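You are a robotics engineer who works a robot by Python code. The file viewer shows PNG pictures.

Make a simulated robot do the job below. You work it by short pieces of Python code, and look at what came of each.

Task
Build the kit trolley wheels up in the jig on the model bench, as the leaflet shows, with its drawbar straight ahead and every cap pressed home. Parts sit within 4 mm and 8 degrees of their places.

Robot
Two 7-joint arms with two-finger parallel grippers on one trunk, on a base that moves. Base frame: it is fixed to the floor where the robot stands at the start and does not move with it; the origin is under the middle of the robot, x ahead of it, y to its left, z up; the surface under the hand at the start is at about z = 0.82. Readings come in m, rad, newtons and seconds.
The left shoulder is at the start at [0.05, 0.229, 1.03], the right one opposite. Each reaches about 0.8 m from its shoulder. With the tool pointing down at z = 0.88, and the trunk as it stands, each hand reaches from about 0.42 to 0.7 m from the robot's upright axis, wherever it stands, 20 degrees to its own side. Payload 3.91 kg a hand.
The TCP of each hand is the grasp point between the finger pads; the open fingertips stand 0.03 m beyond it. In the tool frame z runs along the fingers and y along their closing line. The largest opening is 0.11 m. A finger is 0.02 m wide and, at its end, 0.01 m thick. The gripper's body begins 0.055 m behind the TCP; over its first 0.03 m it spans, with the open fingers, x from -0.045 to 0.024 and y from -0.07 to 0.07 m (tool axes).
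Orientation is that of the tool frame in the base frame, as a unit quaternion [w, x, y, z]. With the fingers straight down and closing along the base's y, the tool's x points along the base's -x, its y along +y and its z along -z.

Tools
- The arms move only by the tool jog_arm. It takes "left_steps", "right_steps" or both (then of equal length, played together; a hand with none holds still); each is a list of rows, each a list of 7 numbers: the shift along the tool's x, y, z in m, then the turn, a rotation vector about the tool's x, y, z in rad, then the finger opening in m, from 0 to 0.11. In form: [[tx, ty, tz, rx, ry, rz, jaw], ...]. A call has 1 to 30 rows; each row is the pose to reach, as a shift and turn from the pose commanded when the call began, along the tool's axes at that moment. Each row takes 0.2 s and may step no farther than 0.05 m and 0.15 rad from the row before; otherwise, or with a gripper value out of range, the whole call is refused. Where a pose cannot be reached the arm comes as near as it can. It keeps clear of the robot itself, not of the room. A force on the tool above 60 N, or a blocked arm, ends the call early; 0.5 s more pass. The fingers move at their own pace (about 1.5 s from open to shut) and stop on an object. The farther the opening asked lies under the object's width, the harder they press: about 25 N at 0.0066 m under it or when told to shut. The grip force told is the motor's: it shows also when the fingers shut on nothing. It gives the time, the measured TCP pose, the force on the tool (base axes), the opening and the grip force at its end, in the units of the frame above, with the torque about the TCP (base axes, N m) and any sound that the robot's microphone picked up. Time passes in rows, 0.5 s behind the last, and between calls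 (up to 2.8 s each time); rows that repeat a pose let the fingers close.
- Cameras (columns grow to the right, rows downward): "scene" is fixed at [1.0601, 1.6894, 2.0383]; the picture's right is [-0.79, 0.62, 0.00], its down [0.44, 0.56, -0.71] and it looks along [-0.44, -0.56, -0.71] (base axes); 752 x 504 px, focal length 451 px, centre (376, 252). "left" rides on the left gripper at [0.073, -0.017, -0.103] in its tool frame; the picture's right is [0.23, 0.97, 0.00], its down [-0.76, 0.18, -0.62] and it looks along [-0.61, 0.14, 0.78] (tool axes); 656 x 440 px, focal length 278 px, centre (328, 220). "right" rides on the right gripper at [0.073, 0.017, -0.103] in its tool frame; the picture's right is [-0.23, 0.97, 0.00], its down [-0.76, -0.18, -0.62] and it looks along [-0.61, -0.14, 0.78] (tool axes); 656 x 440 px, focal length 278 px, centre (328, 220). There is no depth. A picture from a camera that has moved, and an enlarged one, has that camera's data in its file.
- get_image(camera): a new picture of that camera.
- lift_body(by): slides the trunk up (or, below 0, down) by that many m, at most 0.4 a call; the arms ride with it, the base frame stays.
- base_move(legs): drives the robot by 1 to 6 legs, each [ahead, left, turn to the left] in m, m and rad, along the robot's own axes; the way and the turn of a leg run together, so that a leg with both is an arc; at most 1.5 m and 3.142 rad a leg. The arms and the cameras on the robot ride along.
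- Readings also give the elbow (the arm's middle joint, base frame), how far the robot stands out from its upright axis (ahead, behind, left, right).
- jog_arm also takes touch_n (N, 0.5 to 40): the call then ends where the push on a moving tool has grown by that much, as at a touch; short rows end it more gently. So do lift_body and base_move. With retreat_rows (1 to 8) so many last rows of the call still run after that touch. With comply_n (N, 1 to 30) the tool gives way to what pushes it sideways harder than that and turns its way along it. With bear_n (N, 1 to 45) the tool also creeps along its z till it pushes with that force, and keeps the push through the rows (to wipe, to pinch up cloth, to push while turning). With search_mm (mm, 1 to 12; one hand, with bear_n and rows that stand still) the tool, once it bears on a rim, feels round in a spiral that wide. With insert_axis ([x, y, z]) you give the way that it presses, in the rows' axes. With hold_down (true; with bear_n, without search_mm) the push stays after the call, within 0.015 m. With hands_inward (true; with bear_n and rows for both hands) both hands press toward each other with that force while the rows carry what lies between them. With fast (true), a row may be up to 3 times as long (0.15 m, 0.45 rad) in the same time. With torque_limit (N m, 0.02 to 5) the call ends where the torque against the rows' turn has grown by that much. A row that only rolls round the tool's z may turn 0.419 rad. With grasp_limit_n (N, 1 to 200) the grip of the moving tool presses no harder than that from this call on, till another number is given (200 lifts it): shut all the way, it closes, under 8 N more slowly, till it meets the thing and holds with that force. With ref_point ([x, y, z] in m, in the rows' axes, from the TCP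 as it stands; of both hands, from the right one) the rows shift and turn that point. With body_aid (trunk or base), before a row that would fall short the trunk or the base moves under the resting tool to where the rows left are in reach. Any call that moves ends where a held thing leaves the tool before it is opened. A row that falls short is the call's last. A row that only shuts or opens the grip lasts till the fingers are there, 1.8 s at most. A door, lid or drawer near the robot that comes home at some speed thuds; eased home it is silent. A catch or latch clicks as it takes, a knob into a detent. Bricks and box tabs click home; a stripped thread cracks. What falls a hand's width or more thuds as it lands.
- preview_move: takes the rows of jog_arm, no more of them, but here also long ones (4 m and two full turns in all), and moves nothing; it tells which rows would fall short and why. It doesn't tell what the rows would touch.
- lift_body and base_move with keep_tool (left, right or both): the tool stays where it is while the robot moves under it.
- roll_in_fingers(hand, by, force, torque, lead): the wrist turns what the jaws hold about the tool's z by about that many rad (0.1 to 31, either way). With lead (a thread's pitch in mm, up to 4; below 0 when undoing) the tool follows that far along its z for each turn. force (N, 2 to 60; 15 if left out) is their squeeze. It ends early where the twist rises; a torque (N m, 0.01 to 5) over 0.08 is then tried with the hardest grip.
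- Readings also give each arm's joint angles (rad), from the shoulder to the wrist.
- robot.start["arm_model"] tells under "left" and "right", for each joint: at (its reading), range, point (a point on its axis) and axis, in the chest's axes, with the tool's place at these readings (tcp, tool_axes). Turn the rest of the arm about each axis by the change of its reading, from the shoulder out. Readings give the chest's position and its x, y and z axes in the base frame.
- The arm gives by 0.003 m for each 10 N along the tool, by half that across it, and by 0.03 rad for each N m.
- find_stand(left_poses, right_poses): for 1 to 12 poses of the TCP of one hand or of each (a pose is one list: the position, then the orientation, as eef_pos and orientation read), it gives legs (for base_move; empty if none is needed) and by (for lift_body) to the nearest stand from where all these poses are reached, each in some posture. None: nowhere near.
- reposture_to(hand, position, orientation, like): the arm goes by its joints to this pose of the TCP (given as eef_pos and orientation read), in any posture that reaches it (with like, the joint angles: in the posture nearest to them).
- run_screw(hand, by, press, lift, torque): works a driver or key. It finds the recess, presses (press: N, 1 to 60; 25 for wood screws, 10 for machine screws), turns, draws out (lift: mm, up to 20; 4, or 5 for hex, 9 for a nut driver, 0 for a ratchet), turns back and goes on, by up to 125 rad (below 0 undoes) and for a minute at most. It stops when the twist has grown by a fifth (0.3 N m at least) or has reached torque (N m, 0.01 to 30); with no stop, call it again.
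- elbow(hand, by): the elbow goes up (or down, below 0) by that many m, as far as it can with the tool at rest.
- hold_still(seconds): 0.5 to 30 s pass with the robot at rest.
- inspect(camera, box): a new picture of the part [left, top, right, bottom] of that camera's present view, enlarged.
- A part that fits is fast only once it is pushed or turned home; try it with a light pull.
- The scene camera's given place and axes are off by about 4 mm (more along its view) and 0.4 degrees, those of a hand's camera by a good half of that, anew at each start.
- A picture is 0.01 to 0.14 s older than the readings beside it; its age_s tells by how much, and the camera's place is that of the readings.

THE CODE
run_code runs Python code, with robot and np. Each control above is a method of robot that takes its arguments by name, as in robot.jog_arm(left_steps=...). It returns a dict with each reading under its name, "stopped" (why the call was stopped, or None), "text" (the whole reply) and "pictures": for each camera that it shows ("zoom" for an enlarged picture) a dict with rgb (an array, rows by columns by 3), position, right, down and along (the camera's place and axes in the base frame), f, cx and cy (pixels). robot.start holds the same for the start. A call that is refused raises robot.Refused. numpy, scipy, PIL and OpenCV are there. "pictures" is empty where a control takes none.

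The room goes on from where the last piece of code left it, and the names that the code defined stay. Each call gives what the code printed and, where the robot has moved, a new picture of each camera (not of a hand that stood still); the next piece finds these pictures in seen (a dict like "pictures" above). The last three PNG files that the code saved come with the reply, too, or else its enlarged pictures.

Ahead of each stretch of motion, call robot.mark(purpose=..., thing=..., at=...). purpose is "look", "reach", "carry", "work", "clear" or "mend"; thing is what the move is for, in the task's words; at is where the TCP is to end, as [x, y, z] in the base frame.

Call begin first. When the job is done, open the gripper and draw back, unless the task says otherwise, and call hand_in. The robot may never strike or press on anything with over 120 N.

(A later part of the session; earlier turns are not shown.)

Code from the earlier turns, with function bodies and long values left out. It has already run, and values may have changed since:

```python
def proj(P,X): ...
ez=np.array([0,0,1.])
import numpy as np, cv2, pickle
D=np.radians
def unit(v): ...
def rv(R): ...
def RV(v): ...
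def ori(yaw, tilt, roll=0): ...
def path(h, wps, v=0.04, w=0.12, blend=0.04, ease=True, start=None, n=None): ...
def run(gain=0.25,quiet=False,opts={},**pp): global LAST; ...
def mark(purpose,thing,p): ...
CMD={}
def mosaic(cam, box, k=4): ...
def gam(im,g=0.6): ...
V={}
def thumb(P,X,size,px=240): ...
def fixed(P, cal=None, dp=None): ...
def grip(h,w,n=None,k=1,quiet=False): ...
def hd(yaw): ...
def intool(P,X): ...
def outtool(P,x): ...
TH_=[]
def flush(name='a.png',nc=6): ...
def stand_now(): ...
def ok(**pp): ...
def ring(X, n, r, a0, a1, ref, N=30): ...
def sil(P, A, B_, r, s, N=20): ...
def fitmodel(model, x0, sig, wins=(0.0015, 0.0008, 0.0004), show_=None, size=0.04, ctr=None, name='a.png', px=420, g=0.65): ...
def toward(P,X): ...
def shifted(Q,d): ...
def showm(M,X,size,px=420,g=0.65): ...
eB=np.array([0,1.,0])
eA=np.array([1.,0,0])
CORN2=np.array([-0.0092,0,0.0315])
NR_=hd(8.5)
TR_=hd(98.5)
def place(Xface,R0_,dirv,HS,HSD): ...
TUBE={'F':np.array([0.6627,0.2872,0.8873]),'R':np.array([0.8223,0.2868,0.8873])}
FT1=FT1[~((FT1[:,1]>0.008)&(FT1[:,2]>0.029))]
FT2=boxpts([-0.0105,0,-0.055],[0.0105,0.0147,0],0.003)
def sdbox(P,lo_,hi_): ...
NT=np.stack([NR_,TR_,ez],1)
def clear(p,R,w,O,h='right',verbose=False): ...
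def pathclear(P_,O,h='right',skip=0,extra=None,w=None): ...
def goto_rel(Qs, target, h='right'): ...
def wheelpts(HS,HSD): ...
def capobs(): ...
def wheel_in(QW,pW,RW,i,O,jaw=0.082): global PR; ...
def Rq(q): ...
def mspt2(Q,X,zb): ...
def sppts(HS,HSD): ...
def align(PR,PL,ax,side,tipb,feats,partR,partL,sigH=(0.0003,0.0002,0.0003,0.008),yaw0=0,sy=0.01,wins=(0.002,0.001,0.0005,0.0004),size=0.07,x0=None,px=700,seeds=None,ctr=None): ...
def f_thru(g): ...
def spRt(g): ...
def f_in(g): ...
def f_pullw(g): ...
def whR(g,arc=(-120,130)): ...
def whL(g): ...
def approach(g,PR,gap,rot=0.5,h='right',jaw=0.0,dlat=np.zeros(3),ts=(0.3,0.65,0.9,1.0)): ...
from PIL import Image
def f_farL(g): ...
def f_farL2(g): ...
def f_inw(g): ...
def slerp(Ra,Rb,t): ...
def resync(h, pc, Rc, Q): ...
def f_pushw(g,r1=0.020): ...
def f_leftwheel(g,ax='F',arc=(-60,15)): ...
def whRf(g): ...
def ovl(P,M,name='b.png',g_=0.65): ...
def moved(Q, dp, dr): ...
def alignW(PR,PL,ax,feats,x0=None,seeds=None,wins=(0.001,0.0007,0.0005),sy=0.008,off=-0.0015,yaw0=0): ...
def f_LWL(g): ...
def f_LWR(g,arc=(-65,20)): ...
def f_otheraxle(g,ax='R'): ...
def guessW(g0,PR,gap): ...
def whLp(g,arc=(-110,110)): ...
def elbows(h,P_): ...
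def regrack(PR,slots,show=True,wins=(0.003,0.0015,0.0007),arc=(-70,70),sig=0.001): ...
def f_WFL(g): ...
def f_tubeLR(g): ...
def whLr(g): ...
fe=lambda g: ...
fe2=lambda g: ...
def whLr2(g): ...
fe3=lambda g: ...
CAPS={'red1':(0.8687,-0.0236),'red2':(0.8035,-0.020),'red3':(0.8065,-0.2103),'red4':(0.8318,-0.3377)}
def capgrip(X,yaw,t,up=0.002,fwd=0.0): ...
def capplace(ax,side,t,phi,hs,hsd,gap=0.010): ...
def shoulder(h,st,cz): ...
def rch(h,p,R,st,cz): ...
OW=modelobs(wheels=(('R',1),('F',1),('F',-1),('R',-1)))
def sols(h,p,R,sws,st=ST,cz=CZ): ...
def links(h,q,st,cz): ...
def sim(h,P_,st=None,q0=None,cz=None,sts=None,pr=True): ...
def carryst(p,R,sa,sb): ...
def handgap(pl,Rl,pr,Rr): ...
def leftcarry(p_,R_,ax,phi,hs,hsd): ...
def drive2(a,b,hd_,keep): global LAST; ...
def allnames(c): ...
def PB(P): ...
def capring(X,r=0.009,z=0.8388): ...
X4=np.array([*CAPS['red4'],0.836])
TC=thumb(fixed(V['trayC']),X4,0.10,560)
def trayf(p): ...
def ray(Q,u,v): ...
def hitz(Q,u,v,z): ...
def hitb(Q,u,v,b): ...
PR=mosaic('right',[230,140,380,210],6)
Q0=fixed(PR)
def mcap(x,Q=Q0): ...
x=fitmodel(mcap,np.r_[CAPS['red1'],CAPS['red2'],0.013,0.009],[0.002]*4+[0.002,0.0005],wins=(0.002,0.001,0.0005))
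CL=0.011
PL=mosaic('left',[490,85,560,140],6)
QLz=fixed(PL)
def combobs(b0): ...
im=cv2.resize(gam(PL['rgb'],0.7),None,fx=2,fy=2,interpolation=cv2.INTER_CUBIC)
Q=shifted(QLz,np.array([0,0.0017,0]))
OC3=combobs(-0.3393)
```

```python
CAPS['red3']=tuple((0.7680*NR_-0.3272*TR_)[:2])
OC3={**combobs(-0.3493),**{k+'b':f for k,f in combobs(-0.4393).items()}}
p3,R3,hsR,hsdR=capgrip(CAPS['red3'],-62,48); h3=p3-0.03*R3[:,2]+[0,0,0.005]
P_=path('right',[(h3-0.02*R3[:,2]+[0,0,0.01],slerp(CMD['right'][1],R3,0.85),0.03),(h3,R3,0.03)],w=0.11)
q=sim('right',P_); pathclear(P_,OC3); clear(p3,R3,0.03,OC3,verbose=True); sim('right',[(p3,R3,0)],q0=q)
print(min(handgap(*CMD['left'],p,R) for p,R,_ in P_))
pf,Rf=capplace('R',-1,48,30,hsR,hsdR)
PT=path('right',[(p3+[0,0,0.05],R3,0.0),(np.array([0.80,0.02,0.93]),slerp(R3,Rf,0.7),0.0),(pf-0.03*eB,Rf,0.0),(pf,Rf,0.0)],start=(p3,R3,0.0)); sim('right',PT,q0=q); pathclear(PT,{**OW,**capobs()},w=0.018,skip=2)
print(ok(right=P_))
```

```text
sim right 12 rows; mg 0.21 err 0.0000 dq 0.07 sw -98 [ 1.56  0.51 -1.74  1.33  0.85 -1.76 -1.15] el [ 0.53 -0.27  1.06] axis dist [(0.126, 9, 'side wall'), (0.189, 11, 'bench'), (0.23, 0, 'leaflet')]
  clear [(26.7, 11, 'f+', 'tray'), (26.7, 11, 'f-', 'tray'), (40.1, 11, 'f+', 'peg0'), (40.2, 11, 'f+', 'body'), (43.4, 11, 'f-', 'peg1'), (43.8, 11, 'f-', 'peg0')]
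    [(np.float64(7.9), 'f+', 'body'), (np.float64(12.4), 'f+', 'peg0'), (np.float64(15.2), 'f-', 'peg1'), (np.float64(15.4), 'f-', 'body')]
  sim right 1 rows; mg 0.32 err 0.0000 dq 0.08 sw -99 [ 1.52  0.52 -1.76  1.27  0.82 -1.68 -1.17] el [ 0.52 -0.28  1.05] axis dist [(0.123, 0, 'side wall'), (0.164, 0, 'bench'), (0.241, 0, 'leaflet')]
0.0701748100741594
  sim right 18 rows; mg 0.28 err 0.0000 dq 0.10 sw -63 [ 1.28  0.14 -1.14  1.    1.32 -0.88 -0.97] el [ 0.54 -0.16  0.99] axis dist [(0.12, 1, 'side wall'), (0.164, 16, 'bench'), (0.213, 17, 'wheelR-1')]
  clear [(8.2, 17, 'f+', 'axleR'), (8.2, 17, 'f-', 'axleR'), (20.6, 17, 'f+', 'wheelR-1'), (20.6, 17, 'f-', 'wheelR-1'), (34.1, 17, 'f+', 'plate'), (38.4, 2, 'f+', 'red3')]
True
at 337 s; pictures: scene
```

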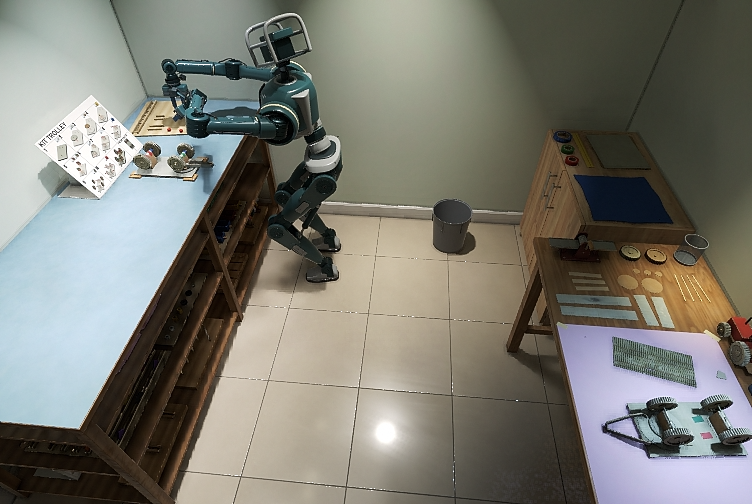

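```python
mark('reach','red cap',p3)
r=run(gain=0,right=P_)
def mcap1(Q,B,d=ez):
    # cap with open end at B, closed end at B+CL*d : its outline
    T=B+(CL-0.0003)*d; v=Q['position']-T; w=unit(v-(v@d)*d)
    return [(Q,ring(T,d,0.009,95,265,w,30),{}),(Q,ring(B,d,0.009,-85,85,w,30),{})]
def regcap(P,X,size=0.05,sig=(0.003,0.003,0.001),seed=None):
    Q0=fixed(P); B=np.r_[X,0.8268]; x0=np.zeros(3)
    rgb=P['rgb'].astype(int); m=(rgb[...,0]>1.5*rgb[...,1])&(rgb[...,0]>1.5*rgb[...,2])&(rgb[...,0]>35)
    n,lab,st_,cen=cv2.connectedComponentsWithStats(m.astype(np.uint8)); u=proj(Q0,B+0.0055*ez)
    c=min([i for i in range(1,n) if st_[i,4]>800],key=lambda i:np.linalg.norm(cen[i]-u))
    x0[:2]=(B-hitz(Q0,*cen[c],0.8323))[:2]
    f=lambda x:mcap1(shifted(Q0,x),B)
    x=fitmodel(f,x0,sig,wins=(0.0015,0.0008,0.0004)); showm(f(x),B,size,700); return shifted(Q0,x)
PR=mosaic('right',[250,60,420,210],6); TH_.clear(); Q3=regcap(PR,CAPS['red3'],0.08); flush()
print('off',np.round((Q3['tcp'][0]-h3)*1000,1))
```

```text
t=339.3 stopped: None
  right p [ 0.7905 -0.1746  0.8807] dcmd [ 1.1  0.6 -1.1] [-0.04 -0.09  0.02] F [-0.2 -0.4  0.3] T [-0.02  0.02 -0.02] w 0.0301 g 0.0
    elbow [ 0.524 -0.271  1.063] q [ 1.56  0.5  -1.74  1.32  0.84 -1.75 -1.16] chest z 1.0667
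   right joints allow a turn about the tool's z of: [5.236, -1.92]
  fit [-0. -0.  0.] sd*1e3 [0.13 0.14 0.42] res [0.02 0.02]
off [ 1.   1.4 -1.6]
at 339 s; pictures: scene, right, a.png
```

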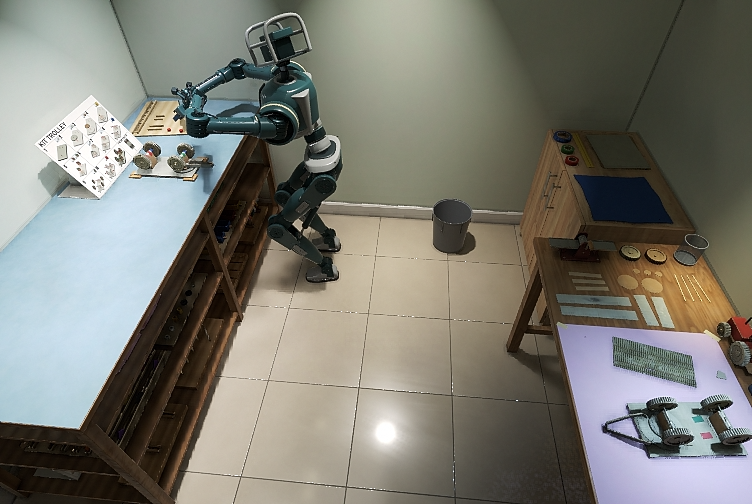

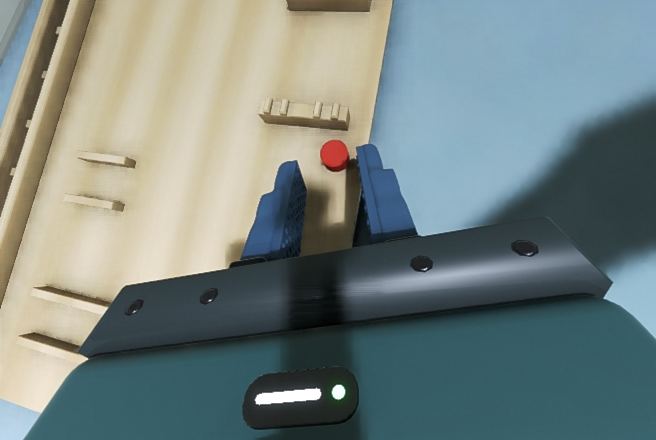

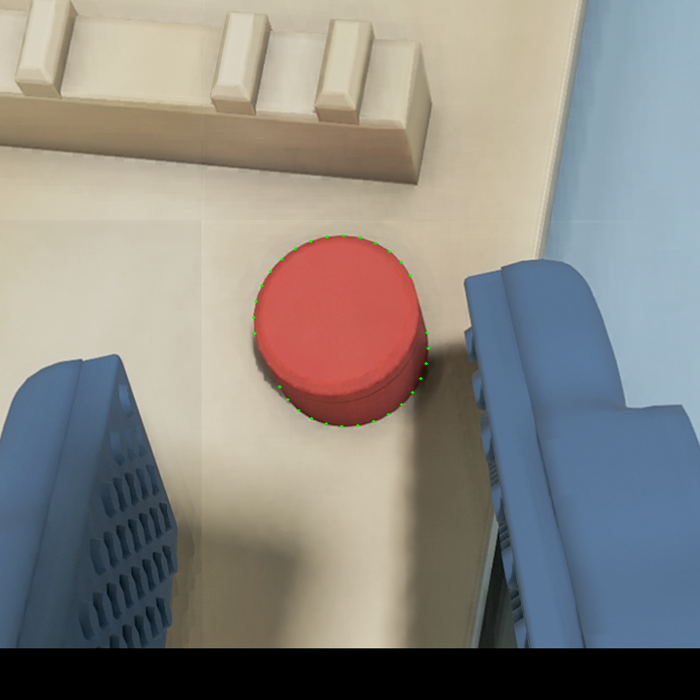

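```python
def cap_in(h,Q,p,R,jaw=0.03):
    old=(CMD[h][0].copy(),CMD[h][1].copy()); CMD[h]=[Q['tcp'][0].copy(),Q['tcp'][1].copy()]
    v=CMD[h][0]-p
    r=run(gain=0,opts={'touch_n':4},**{h:[(p+s*v,R,jaw) for s in (0.88,0.72,0.56,0.42,0.28,0.16,0.07,0.02,0)]})
    return old
oldR=cap_in('right',Q3,p3,R3)
PR=mosaic('right',[250,90,420,210],6); TH_.clear(); Q=regcap(PR,CAPS['red3'],0.06); flush()
def capoff(Q,X):
    K=Q['tcp'][0]+Q['tcp'][1]@CORN2; y=Q['tcp'][1][:,1]; f=unit(Q['tcp'][1][:,2]*[1,1,0]); v=K-np.r_[X,0.8268]
    print('  corner: forward %.1f side %.1f height %.1f mm'%(v@f*1000,v@y*1000,v[2]*1000)); return v
v=capoff(Q,CAPS['red3'])
```

```text
t=341.6 stopped: None
  right p [ 0.8003 -0.1958  0.858 ] dcmd [ 0.5 -0.9  1.3] [ 0.02 -0.04 -0.16] F [ 0.3 -0.4  0.3] T [-0.03  0.02 -0.04] w 0.0301 g 0.0
    elbow [ 0.523 -0.277  1.046] q [ 1.52  0.52 -1.75  1.26  0.81 -1.68 -1.18] chest z 1.0667
   right joints allow a turn about the tool's z of: [5.236, -1.92]
  fit [ 0.0003 -0.0015 -0.0008] sd*1e3 [0.1  0.11 0.39] res [0.01 0.02]
  corner: forward 1.5 side 0.2 height 2.1 mm
at 342 s; pictures: scene, right, a.png
```

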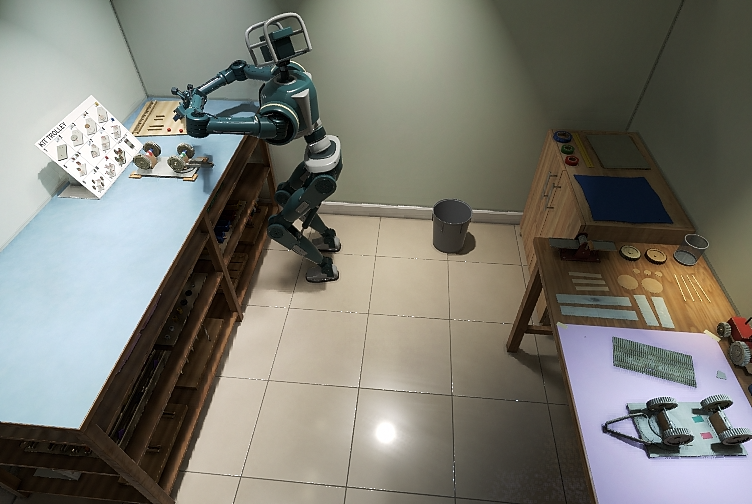

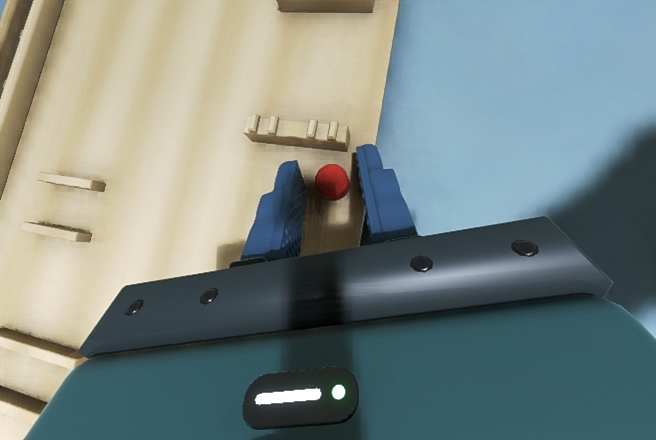

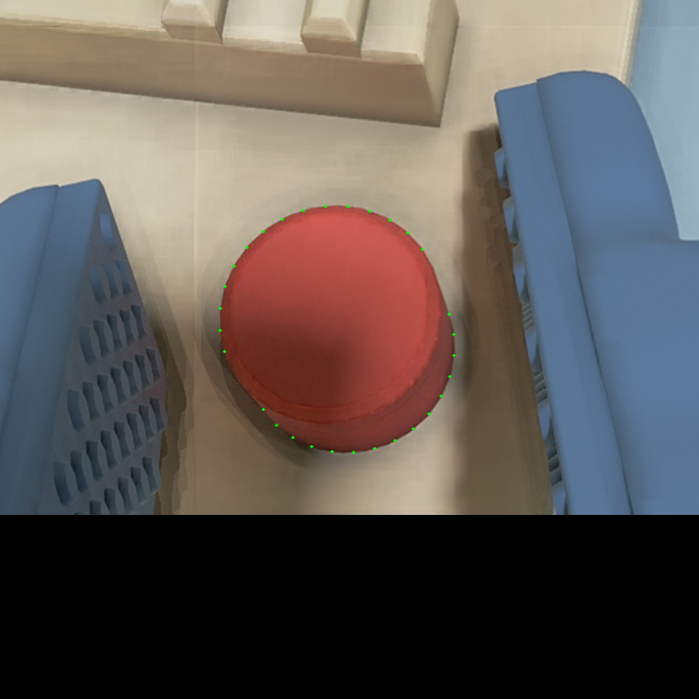

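```python
grip('right',0.0,200)
HC={}
def fitheld(h,P,B0,d0,size=0.05):
    Q=fixed(P); y=Q['tcp'][1][:,1]; k=np.cross(y,d0)
    f=lambda x:mcap1(Q,x[:3],unit(RV(x[3]*y+x[4]*k)@d0))
    x=fitmodel(f,np.r_[B0,0,0],[0.0006,0.0006,0.0006,0.02,0.004],wins=(0.0012,0.0007,0.0004)); showm(f(x),x[:3],size,700)
    d=unit(RV(x[3]*y+x[4]*k)@d0); HC[h]=(intool(Q,x[:3]),-Q['tcp'][1].T@d); print(h,'open end',HC[h][0].round(4),'axis',HC[h][1].round(4))
Bt=intool(Q,np.r_[CAPS['red3'],0.8268]); Bt[1]=0
PR=mosaic('right',[280,140,385,210],6); TH_.clear(); fitheld('right',PR,outtool(fixed(PR),Bt),ez); flush()
```

```text
t=342.4 stopped: None
  right p [ 0.8006 -0.1954  0.8579] dcmd [ 0.8 -0.5  1.2] [ 0.03  0.01 -0.08] F [-0.3  0.5  0.2] T [ 0.01  0.01 -0.02] w 0.0171 g 25.1
    elbow [ 0.523 -0.277  1.046] q [ 1.52  0.52 -1.75  1.26  0.81 -1.68 -1.18] chest z 1.0667
   right joints allow a turn about the tool's z of: [5.236, -1.92]
  fit [ 0.8079 -0.2086  0.8278 -0.005   0.0001] sd*1e3 [ 0.13  0.1   0.48 15.11  3.92] res [0.02 0.07]
right open end [-0.0114 -0.0001  0.0319] axis [-0.747   0.0019  0.6648]
at 342 s; pictures: scene, right, a.png
```

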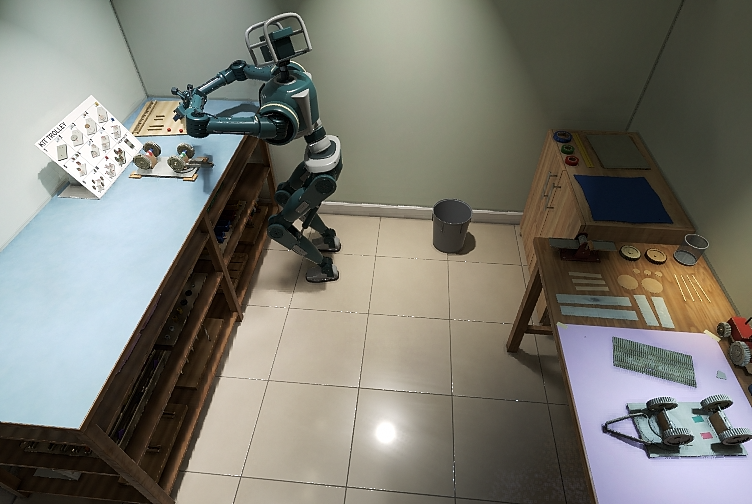

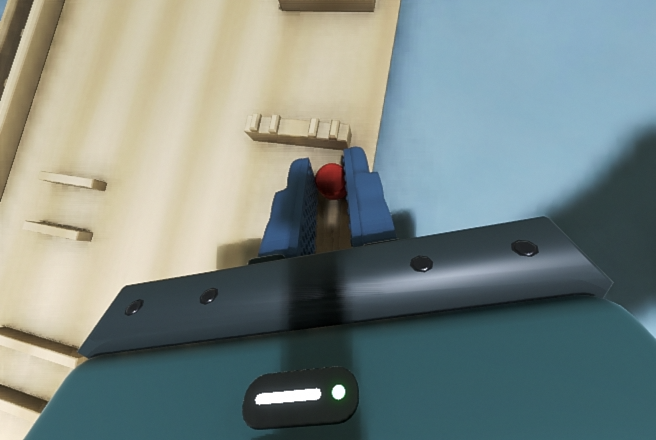

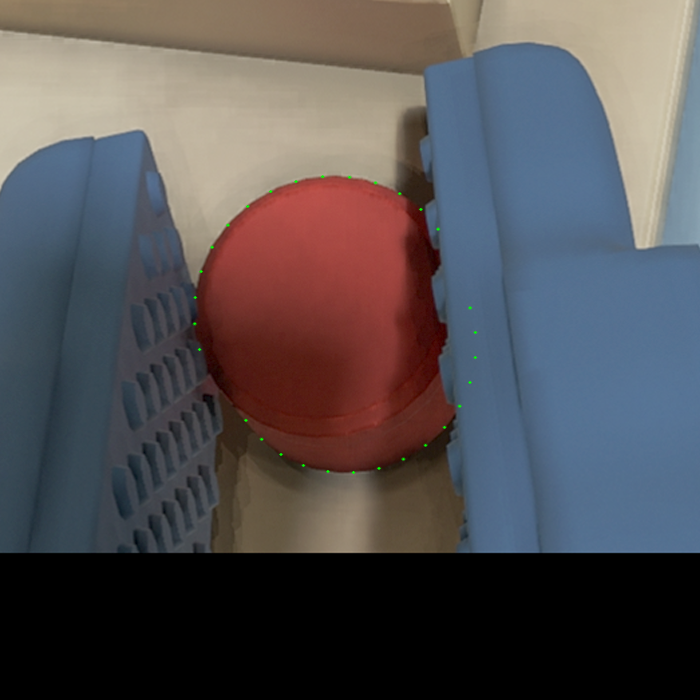

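```python
resync('right',*oldR,Q3)
def capplace(ax,side,t,phi,hc,gap=0.010,tip=None,d=None,top=False):
    # pose that puts the cap's open end 'gap' before the axle's tip
    d=-side*eB if d is None else d; R0=RV(-D(phi)*eB)@(ori(-90*side,90-t) if top else ori(90*side,-(90-t)))
    tip=TUBE[ax]+side*0.068*eB-[0,0,0.0006] if tip is None else tip
    return place(tip-gap*d,R0,d,*hc)
pf,Rf=capplace('R',-1,48,30,HC['right'])
p0,R0=CMD['right']; pw=np.array([0.80,-0.185,0.925]); Rw=slerp(R0,Rf,0.5)
PR_=path('right',[(p0+[0,0.003,0.035],R0,0.0),(pw,Rw,0.0)],n=14)
p2,R2,_,_=capgrip(CAPS['red2'],-20,48); h2=p2-0.03*R2[:,2]+[0,0,0.005]
PL_=[(*CMD['left'],0.03)]*4+path('left',[(h2-0.03*R2[:,2]+[0,0.005,0.01],R2,0.03),(h2,R2,0.03)],n=10)
sim('right',PR_); sim('left',PL_); pathclear(PR_,OC3,w=0.018); pathclear(PL_,{**OW,**capobs()},'left')
print([round(handgap(a[0],a[1],b[0],b[1]),3) for a,b in zip(PL_,PR_)], handgap(p2,R2,pw,Rw))
print(ok(left=PL_,right=PR_), max(np.linalg.norm(rv(b[1]@a[1].T)) for a,b in zip(PR_,PR_[1:])))
```

```text
sim right 14 rows; mg 0.29 err 0.0000 dq 0.05 sw -81 [ 1.52  0.8  -1.37  1.37  1.28 -1.42 -1.26] el [ 0.48 -0.35  1.06] axis dist [(0.048, 13, 'side wall'), (0.173, 0, 'bench'), (0.245, 0, 'leaflet')]
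  sim left 14 rows; mg 0.41 err 0.0000 dq 0.08 sw -103 [ 1.62  0.01 -1.83  1.3   0.89 -0.87 -1.94] el [0.5  0.3  1.08] axis dist [(0.153, 13, 'wheelF-1'), (0.18, 13, 'axleF'), (0.189, 13, 'bench')]
  clear [(11.3, 0, 'f+', 'tray'), (11.3, 0, 'f-', 'tray'), (12.7, 0, 'f+', 'peg0'), (13.2, 0, 'f+', 'body'), (15.3, 0, 'f-', 'peg1'), (16.4, 0, 'f-', 'peg0')]
  clear [(22.9, 13, 'f+', 'red2'), (23.7, 13, 'f-', 'red2'), (26.7, 13, 'f+', 'tray'), (26.7, 13, 'f-', 'tray'), (58.3, 13, 'body', 'tray'), (69.7, 13, 'f-', 'red1')]
[np.float64(0.09), np.float64(0.091), np.float64(0.099), np.float64(0.11), np.float64(0.111), np.float64(0.11), np.float64(0.108), np.float64(0.11), np.float64(0.111), np.float64(0.108), np.float64(0.102), np.float64(0.096), np.float64(0.097), np.float64(0.096)] 0.09369690685730085
True 0.07352131049869978
at 342 s; pictures: scene
```

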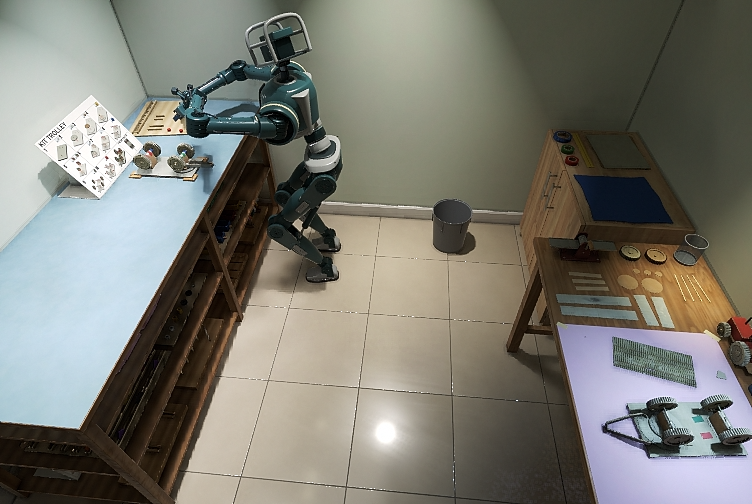

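```python
pw=np.array([0.865,-0.18,0.92]); Rw=slerp(R0,Rf,0.45)
PR_=path('right',[(p0+[0,0.005,0.035],R0,0.0),(pw,Rw,0.0)],n=14)
sim('right',PR_); E=elbows('right',PR_); print(E[:,1].min())
gp=min([handgap(a[0],a[1],b[0],b[1]) for a,b in zip(PL_,PR_)]+[handgap(p2,R2,pw,Rw)]); print(gp)
assert E[:,1].min()>-0.312 and gp>0.06 and ok(left=PL_,right=PR_)
mark('reach','red cap',p2)
r=run(gain=0,left=PL_,right=PR_)
PL=mosaic('left',[240,60,410,210],6); TH_.clear(); Q2=regcap(PL,CAPS['red2'],0.08); flush()
print('off',np.round((Q2['tcp'][0]-h2)*1000,1))
```

```text
sim right 14 rows; mg 0.29 err 0.0000 dq 0.05 sw -81 [ 1.54  0.56 -1.39  0.94  1.22 -1.39 -1.45] el [ 0.52 -0.29  1.06] axis dist [(0.11, 8, 'side wall'), (0.173, 0, 'bench'), (0.236, 8, 'leaflet')]
-0.28967744434048975
0.08882411541519676
t=345.7 stopped: None
  left p [ 0.7658 -0.0058  0.881 ] dcmd [-0.5 -0.3 -0.8] [ 0.12  0.07 -0.08] F [-0.  -0.7 -0.1] T [0.02 0.04 0.02] w 0.0296 g 0.0
    elbow [0.503 0.304 1.073] q [ 1.61  0.01 -1.82  1.29  0.89 -0.87 -1.95] chest z 1.0667
  right p [ 0.8671 -0.1804  0.9197] dcmd [ 2.1 -0.4 -0.3] [-0.03 -0.21 -0.05] F [0.4 0.4 0.4] T [-0.02  0.04 -0.02] w 0.0171 g 25.3
    elbow [ 0.52  -0.28   1.062] q [ 1.53  0.54 -1.36  0.92  1.2  -1.39 -1.46] chest z 1.0667
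   left joints allow a turn about the tool's z of: [1.571, -4.712] | right joints allow a turn about the tool's z of: [4.538, -1.571]
  fit [-0.0024  0.0016 -0.0005] sd*1e3 [0.15 0.1  0.41] res [0.02 0.03]
off [-1.6  0.5 -1. ]
at 346 s; pictures: scene, right, left, a.png
```

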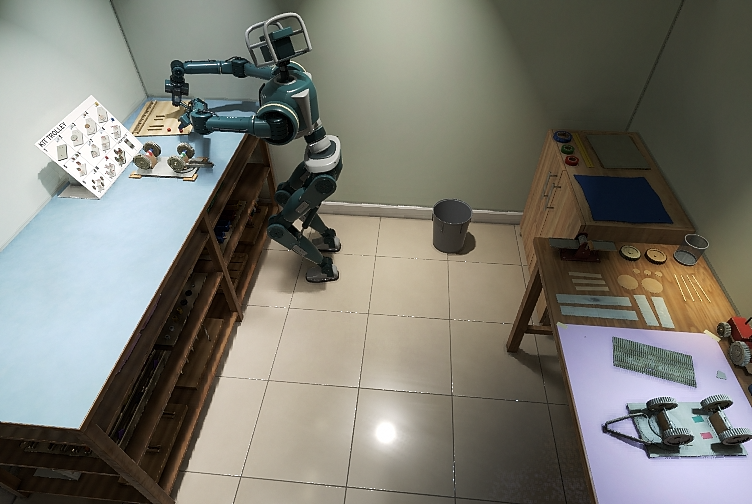

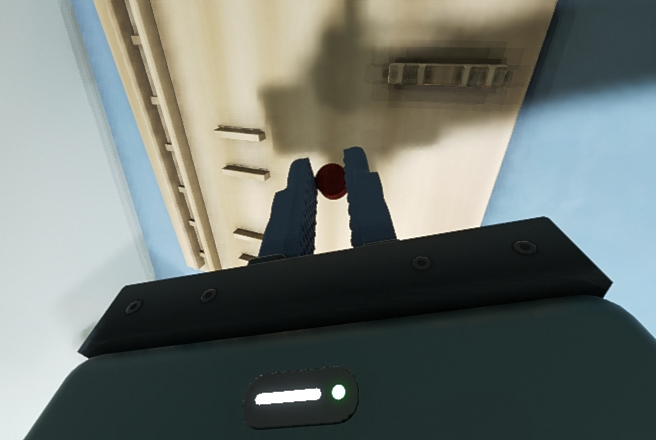

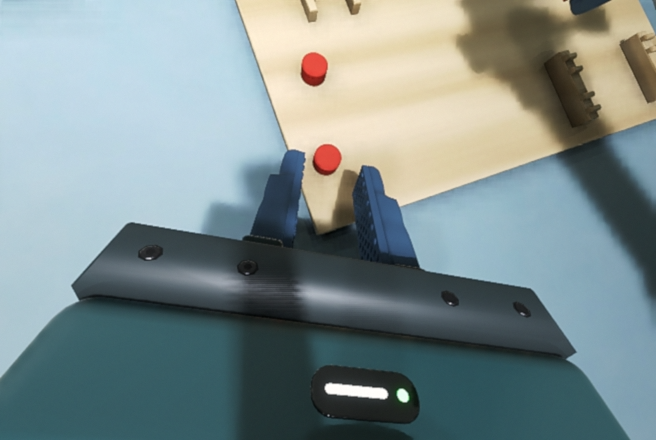

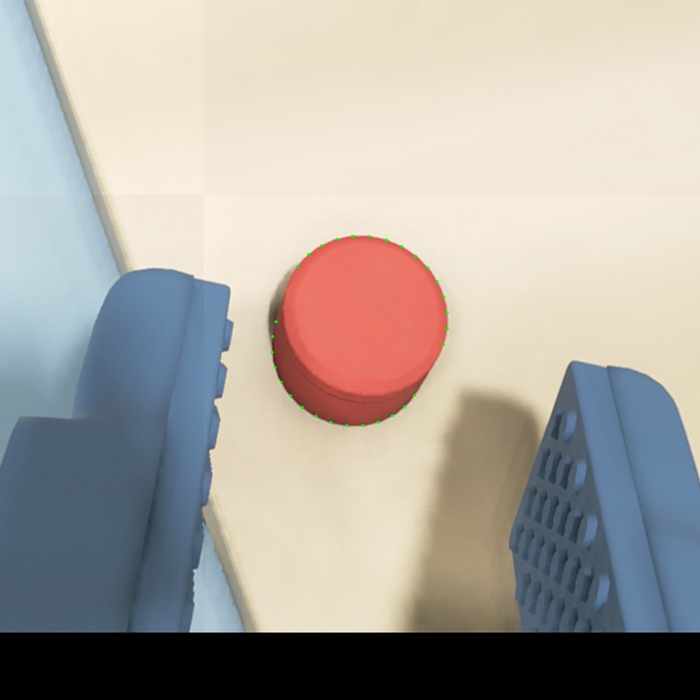

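```python
ims=[]
for Q,w in ((Q2,0.0298),(Q3,0.0301)):
    T=thumb(Q,outtool(Q,np.array([0,0,0.031])),0.06,800); im=gam(T['rgb'],0.6)
    for s in (1,-1):
        for pt in ([0.0092,s*w/2,0.0315],[-0.0092,s*w/2,0.0315],[0.0092,s*(w/2+0.0113),0.02],[0.0092,s*w/2,0.02],[0.0092,s*w/2,0.01]):
            u,v=proj(T,outtool(Q,np.array(pt))); cv2.circle(im,(int(u),int(v)),3,(0,255,0),-1)
    ims.append(im)
Image.fromarray(np.hstack([ims[0],ims[1][:,::-1]])).save('c.png')
```

```text
at 346 s; pictures: c.png
```

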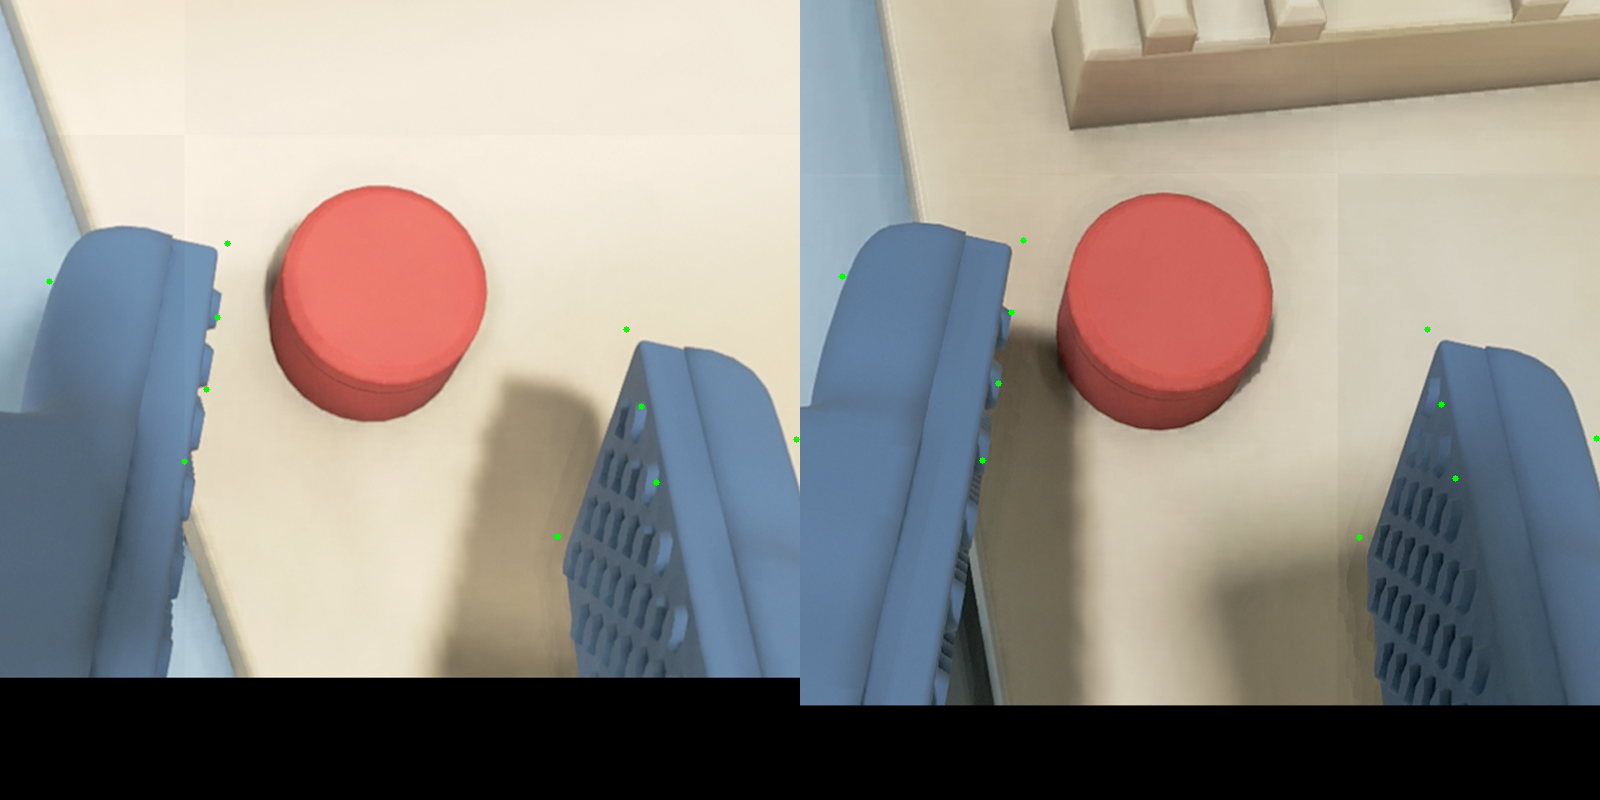

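```python
oldL=cap_in('left',Q2,p2,R2)
PL=mosaic('left',[240,90,410,215],6); TH_.clear(); Q=regcap(PL,CAPS['red2'],0.06); flush()
v=capoff(Q,CAPS['red2'])
```

```text
t=347.8 stopped: None
  left p [ 0.7887 -0.0142  0.8583] dcmd [ 1.4 -1.1  1.6] [ 0.12  0.07 -0.08] F [ 0.8 -0.4  0.6] T [-0.02 -0.01 -0.01] w 0.0296 g 0.0
    elbow [0.5   0.282 1.057] q [ 1.55 -0.07 -1.83  1.11  0.91 -0.8  -2.02] chest z 1.0667
   left joints allow a turn about the tool's z of: [1.222, -4.712]
  fit [-0.0015  0.0005 -0.001 ] sd*1e3 [0.1  0.09 0.37] res [0.01 0.01]
  corner: forward 0.7 side -0.3 height 2.7 mm
at 348 s; pictures: scene, left, a.png
```

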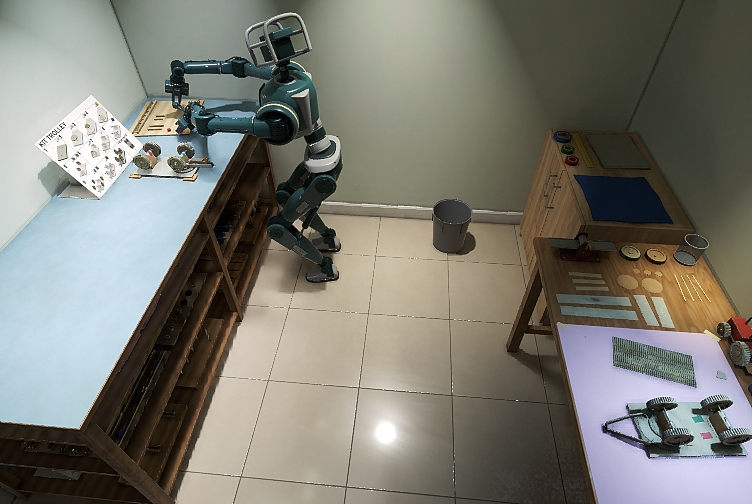

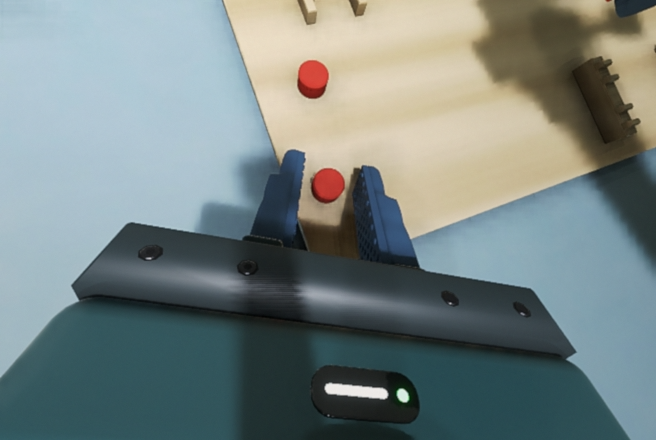

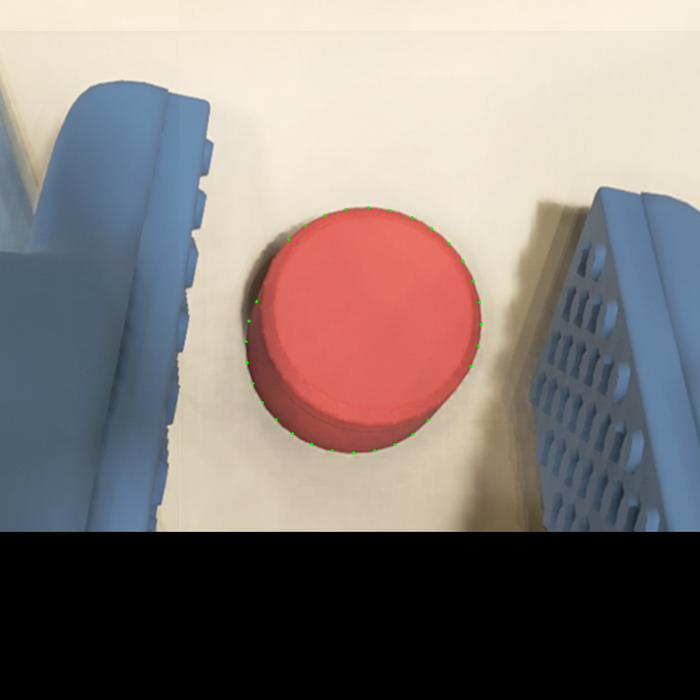

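```python
grip('left',0.0,200)
Bt=intool(Q,np.r_[CAPS['red2'],0.8268]); Bt[1]=0
PL=mosaic('left',[275,145,380,215],6); TH_.clear(); fitheld('left',PL,outtool(fixed(PL),Bt),ez); flush()
resync('left',*oldL,Q2)
dR=hd(90-0.35); MR=TUBE['R']-[0,0,0.0006]; tL=MR+(0.068-0.003)*dR; tR=MR-(0.068+0.003)*dR
pfL,RfL=capplace('R',1,48,42,HC['left'],0.012,tL,-dR); pfR,RfR=capplace('R',-1,48,35,HC['right'],0.012,tR,dR)
p_,R_=CMD['left']
PL_=path('left',[(p_+[0,0.005,0.05],R_,0.0),(np.array([0.765,0.16,0.995]),slerp(R_,RfL,0.3),0.0),(np.array([0.775,0.36,0.99]),slerp(R_,RfL,0.85),0.0),(pfL+[-0.008,0.03,0.015],RfL,0.0),(pfL,RfL,0.0)])
n=len(PL_); p0,R0=CMD['right']
PR_=[(p0,R0,0.0)]*6+path('right',[(np.array([0.83,0.03,0.93]),slerp(R0,RfR,0.7),0.0),(pfR-0.03*eB,RfR,0.0),(pfR,RfR,0.0)],n=n-6)
sim('left',PL_); sim('right',PR_); OO={**OW,'red1':capobs()['red1']}
pathclear(PL_,OO,'left',w=0.018,skip=1); pathclear(PR_,OO,w=0.018)
print([round(float(handgap(a[0],a[1],b[0],b[1])),2) for a,b in zip(PL_,PR_)])
print(ok(left=PL_,right=PR_), rch('left',pfL,RfL,stand_now(),1.066), rch('right',pfR,RfR,stand_now(),1.066))
```

```text
t=348.4 stopped: None
  left p [ 0.7887 -0.0143  0.8583] dcmd [ 1.4 -1.2  1.6] [0.11 0.16 0.25] F [0.  0.3 0. ] T [ 0.    0.   -0.01] w 0.0172 g 25.0
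    elbow [0.502 0.283 1.052] q [ 1.55 -0.07 -1.83  1.11  0.91 -0.8  -2.02] chest z 1.0667
   left joints allow a turn about the tool's z of: [1.222, -4.712]
  fit [ 0.805  -0.0196  0.828  -0.0029 -0.0003] sd*1e3 [ 0.1   0.13  0.48 14.3   3.94] res [0.02 0.05]
left open end [-0.0116  0.0002  0.0327] axis [-0.7444  0.      0.6677]
  sim left 21 rows; mg 0.35 err 0.0000 dq 0.14 sw -77 [ 1.33  0.68 -1.25  0.78  2.22 -1.07 -2.15] el [0.42 0.49 1.01] axis dist [(0.145, 0, 'wheelF-1'), (0.168, 0, 'axleF'), (0.177, 0, 'bench')]
  sim right 21 rows; mg 0.59 err 0.0000 dq 0.06 sw -65 [ 1.26  0.19 -1.17  1.1   1.23 -0.81 -0.92] el [ 0.53 -0.18  0.98] axis dist [(0.114, 0, 'side wall'), (0.159, 19, 'bench'), (0.209, 20, 'wheelF-1')]
  clear [(7.8, 20, 'f+', 'axleR'), (8.2, 20, 'f-', 'axleR'), (20.1, 20, 'f+', 'wheelR1'), (20.3, 20, 'f-', 'wheelR1'), (31.5, 20, 'f-', 'plate'), (38.2, 20, 'f+', 'tubeR')]
  clear [(11.8, 20, 'f-', 'axleR'), (12.5, 20, 'f+', 'axleR'), (25.4, 20, 'f+', 'wheelR-1'), (25.6, 20, 'f-', 'wheelR-1'), (32.7, 20, 'f+', 'plate'), (39.0, 19, 'f+', 'tray')]
[0.1, 0.09, 0.11, 0.14, 0.17, 0.2, 0.23, 0.24, 0.24, 0.24, 0.24, 0.24, 0.24, 0.24, 0.24, 0.24, 0.24, 0.23, 0.21, 0.18, 0.16]
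True 0.5774280408175194 0.5397012120934068
at 348 s; pictures: scene, left, a.png
```

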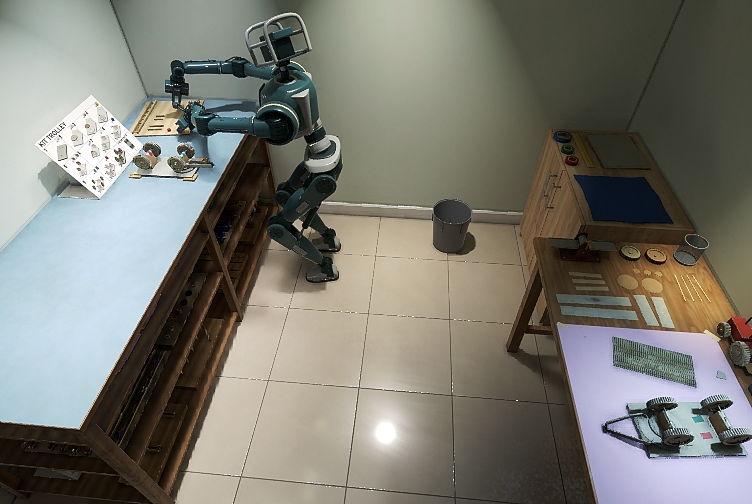

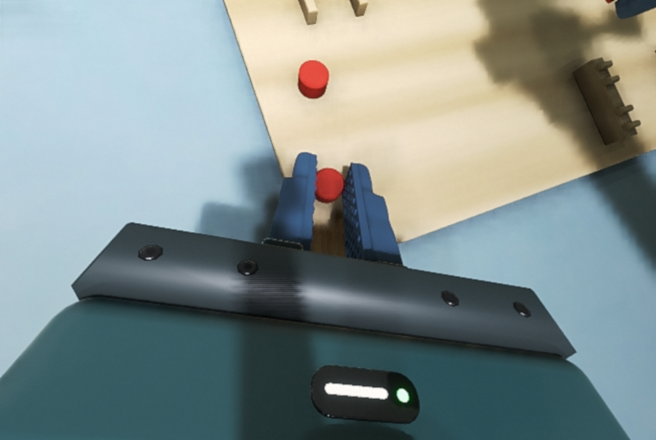

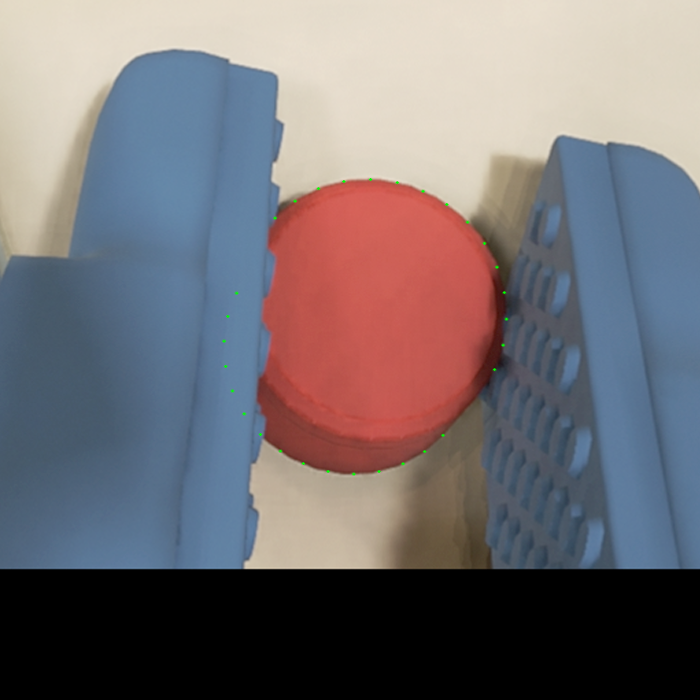

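```python
mark('carry','red caps',pfL)
r=run(gain=0,left=PL_,right=PR_)
PL=mosaic('left',[230,90,430,260],5); PR=mosaic('right',[230,90,430,260],5)
Image.fromarray(np.hstack([gam(PL['rgb'],0.7),gam(PR['rgb'],0.7)])).save('c.png')
```

```text
t=353.0 stopped: None
  left p [0.8104 0.3918 0.8986] dcmd [-1.3 -2.1 -0.3] [ 0.1  -0.32  0.11] F [ 0.4  0.3 -0.3] T [-0.01  0.03  0.02] w 0.0172 g 25.2
    elbow [0.412 0.497 1.015] q [ 1.33  0.7  -1.27  0.81  2.23 -1.04 -2.14] chest z 1.0677
  right p [0.8138 0.1751 0.8988] dcmd [ 1.6  1.4 -1.2] [-0.14 -0.03 -0.  ] F [-0.   0.6  0.7] T [ 0.02  0.01 -0.01] w 0.0171 g 24.8
    elbow [ 0.532 -0.174  0.989] q [ 1.28  0.18 -1.2   1.07  1.26 -0.79 -0.94] chest z 1.0677
   left joints allow a turn about the tool's z of: [0.873, -5.236] | right joints allow a turn about the tool's z of: [4.363, -2.094]
at 353 s; pictures: scene, right, left, c.png
```

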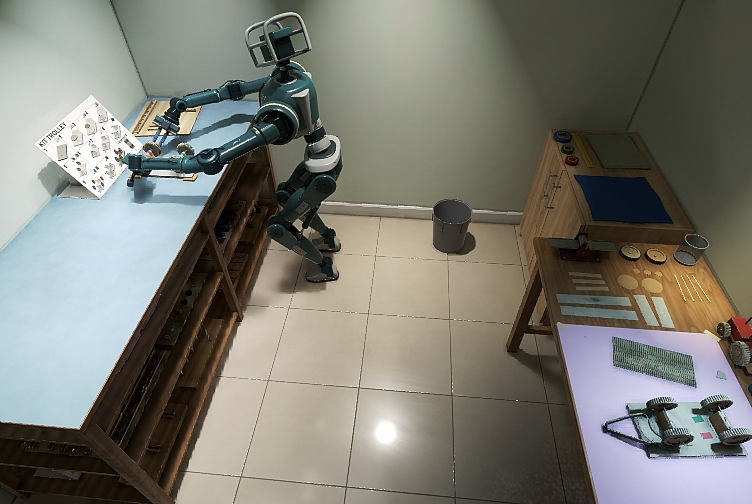

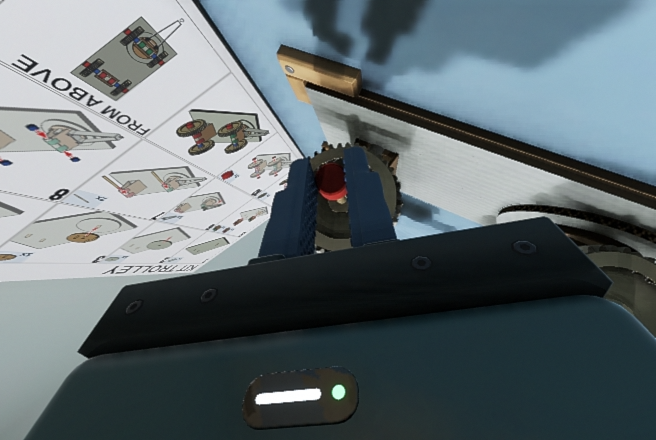

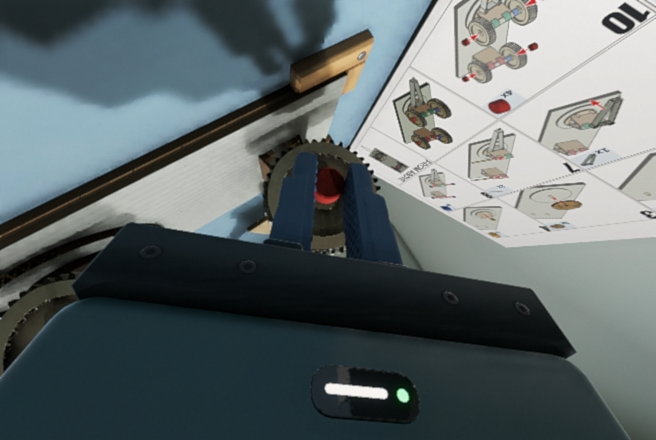

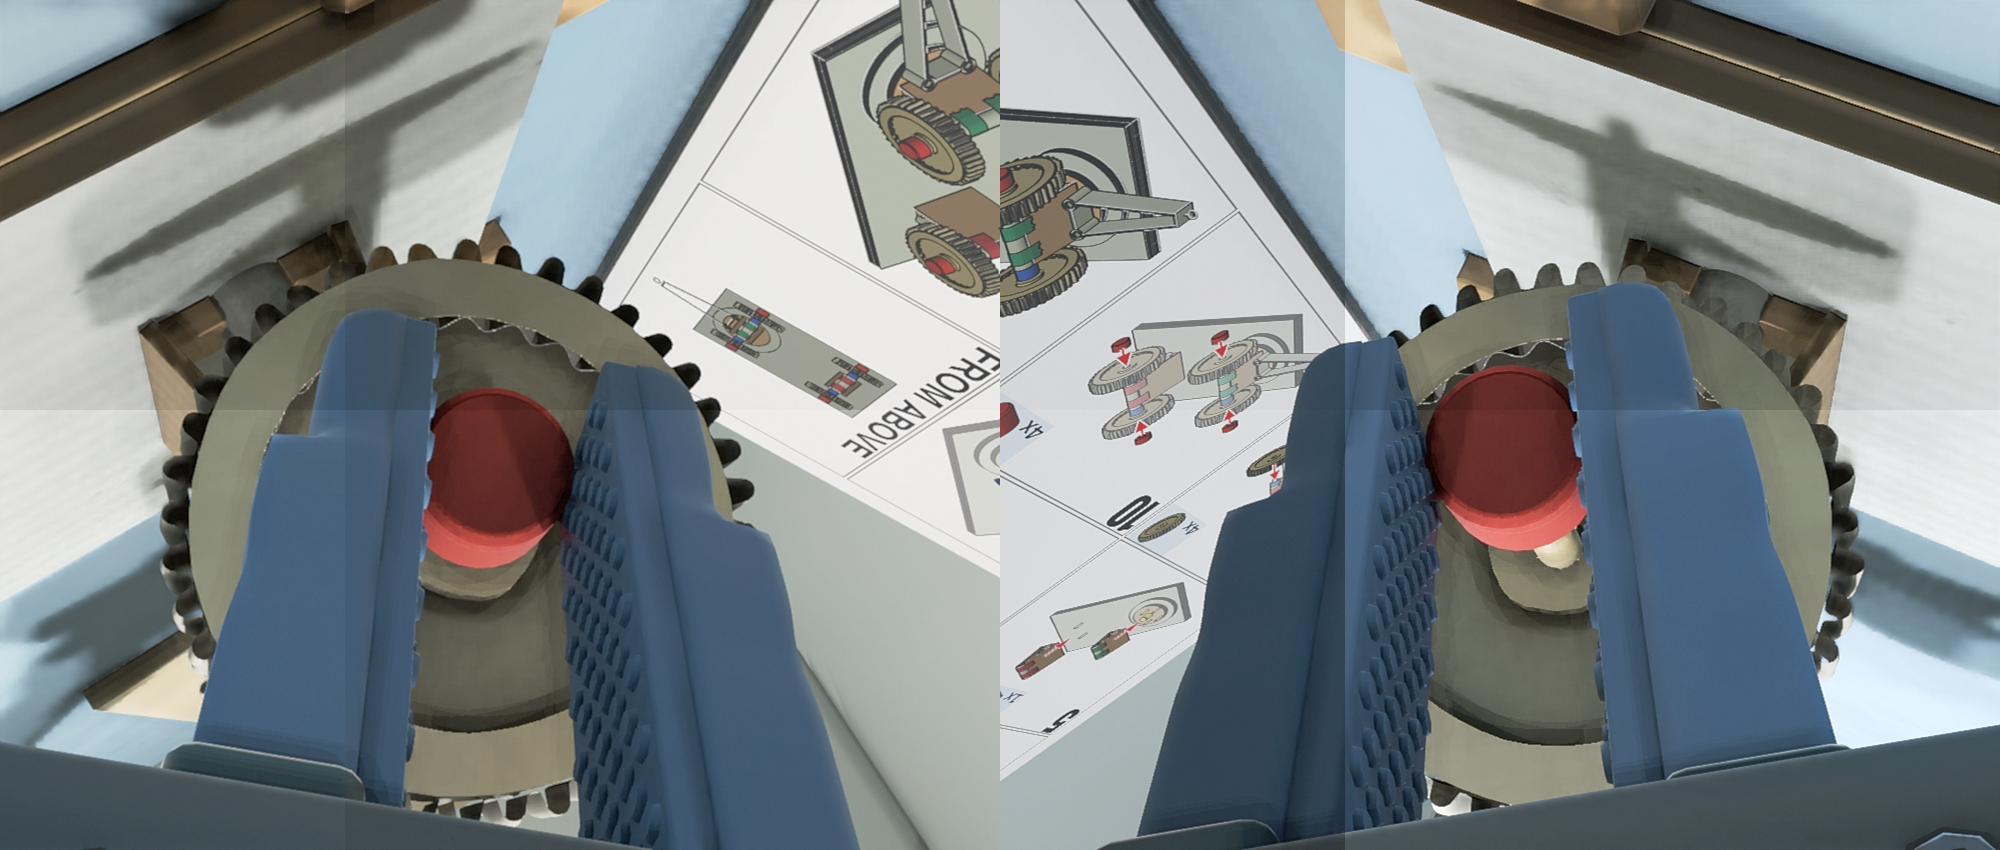

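```python
c=ring(np.zeros(3),ez,0.01,0,90,eA,5); print(type(c),len(c),[ (type(x),np.shape(x)) for x in c])
def occl(Q,h,w=0.0171,grow=7,cap=True):
    m=np.zeros(Q['rgb'].shape[:2],np.uint8); p,R=Q['tcp']
    def hull(Pt):
        uv=proj(Q,p+Pt@R.T); cv2.fillConvexPoly(m,cv2.convexHull(np.round(uv).astype(np.int32)),1)
    for s in (1,-1):
        for F in (FT1,FT2): hull((F+[0,w/2,0])*[1,s,1])
    hull(np.array([[x,y,z] for x in (-0.02,0.0165) for y in (-0.07,0.07) for z in (-0.055,-0.06)]))
    if cap:
        B,d=HC[h]; hull(np.r_[ring(B,d,0.009,0,350,np.array([0,1.,0]),20)[0],ring(B-CL*d,d,0.009,0,350,np.array([0,1.,0]),20)[0]])
    return cv2.dilate(m,np.ones((2*grow+1,2*grow+1),np.uint8))
ims=[]
for P,h in ((PL,'left'),(PR,'right')):
    Q=fixed(P); m=occl(Q,h); im=gam(P['rgb'],0.7).copy(); im[m>0]=(im[m>0]*0.6+[0,60,0]).astype(np.uint8); ims.append(im)
Image.fromarray(np.hstack(ims)).save('c.png')
```

```text
<class 'tuple'> 2 [(<class 'numpy.ndarray'>, (5, 3)), (<class 'tuple'>, (2, 5, 3))]
at 353 s; pictures: c.png
```

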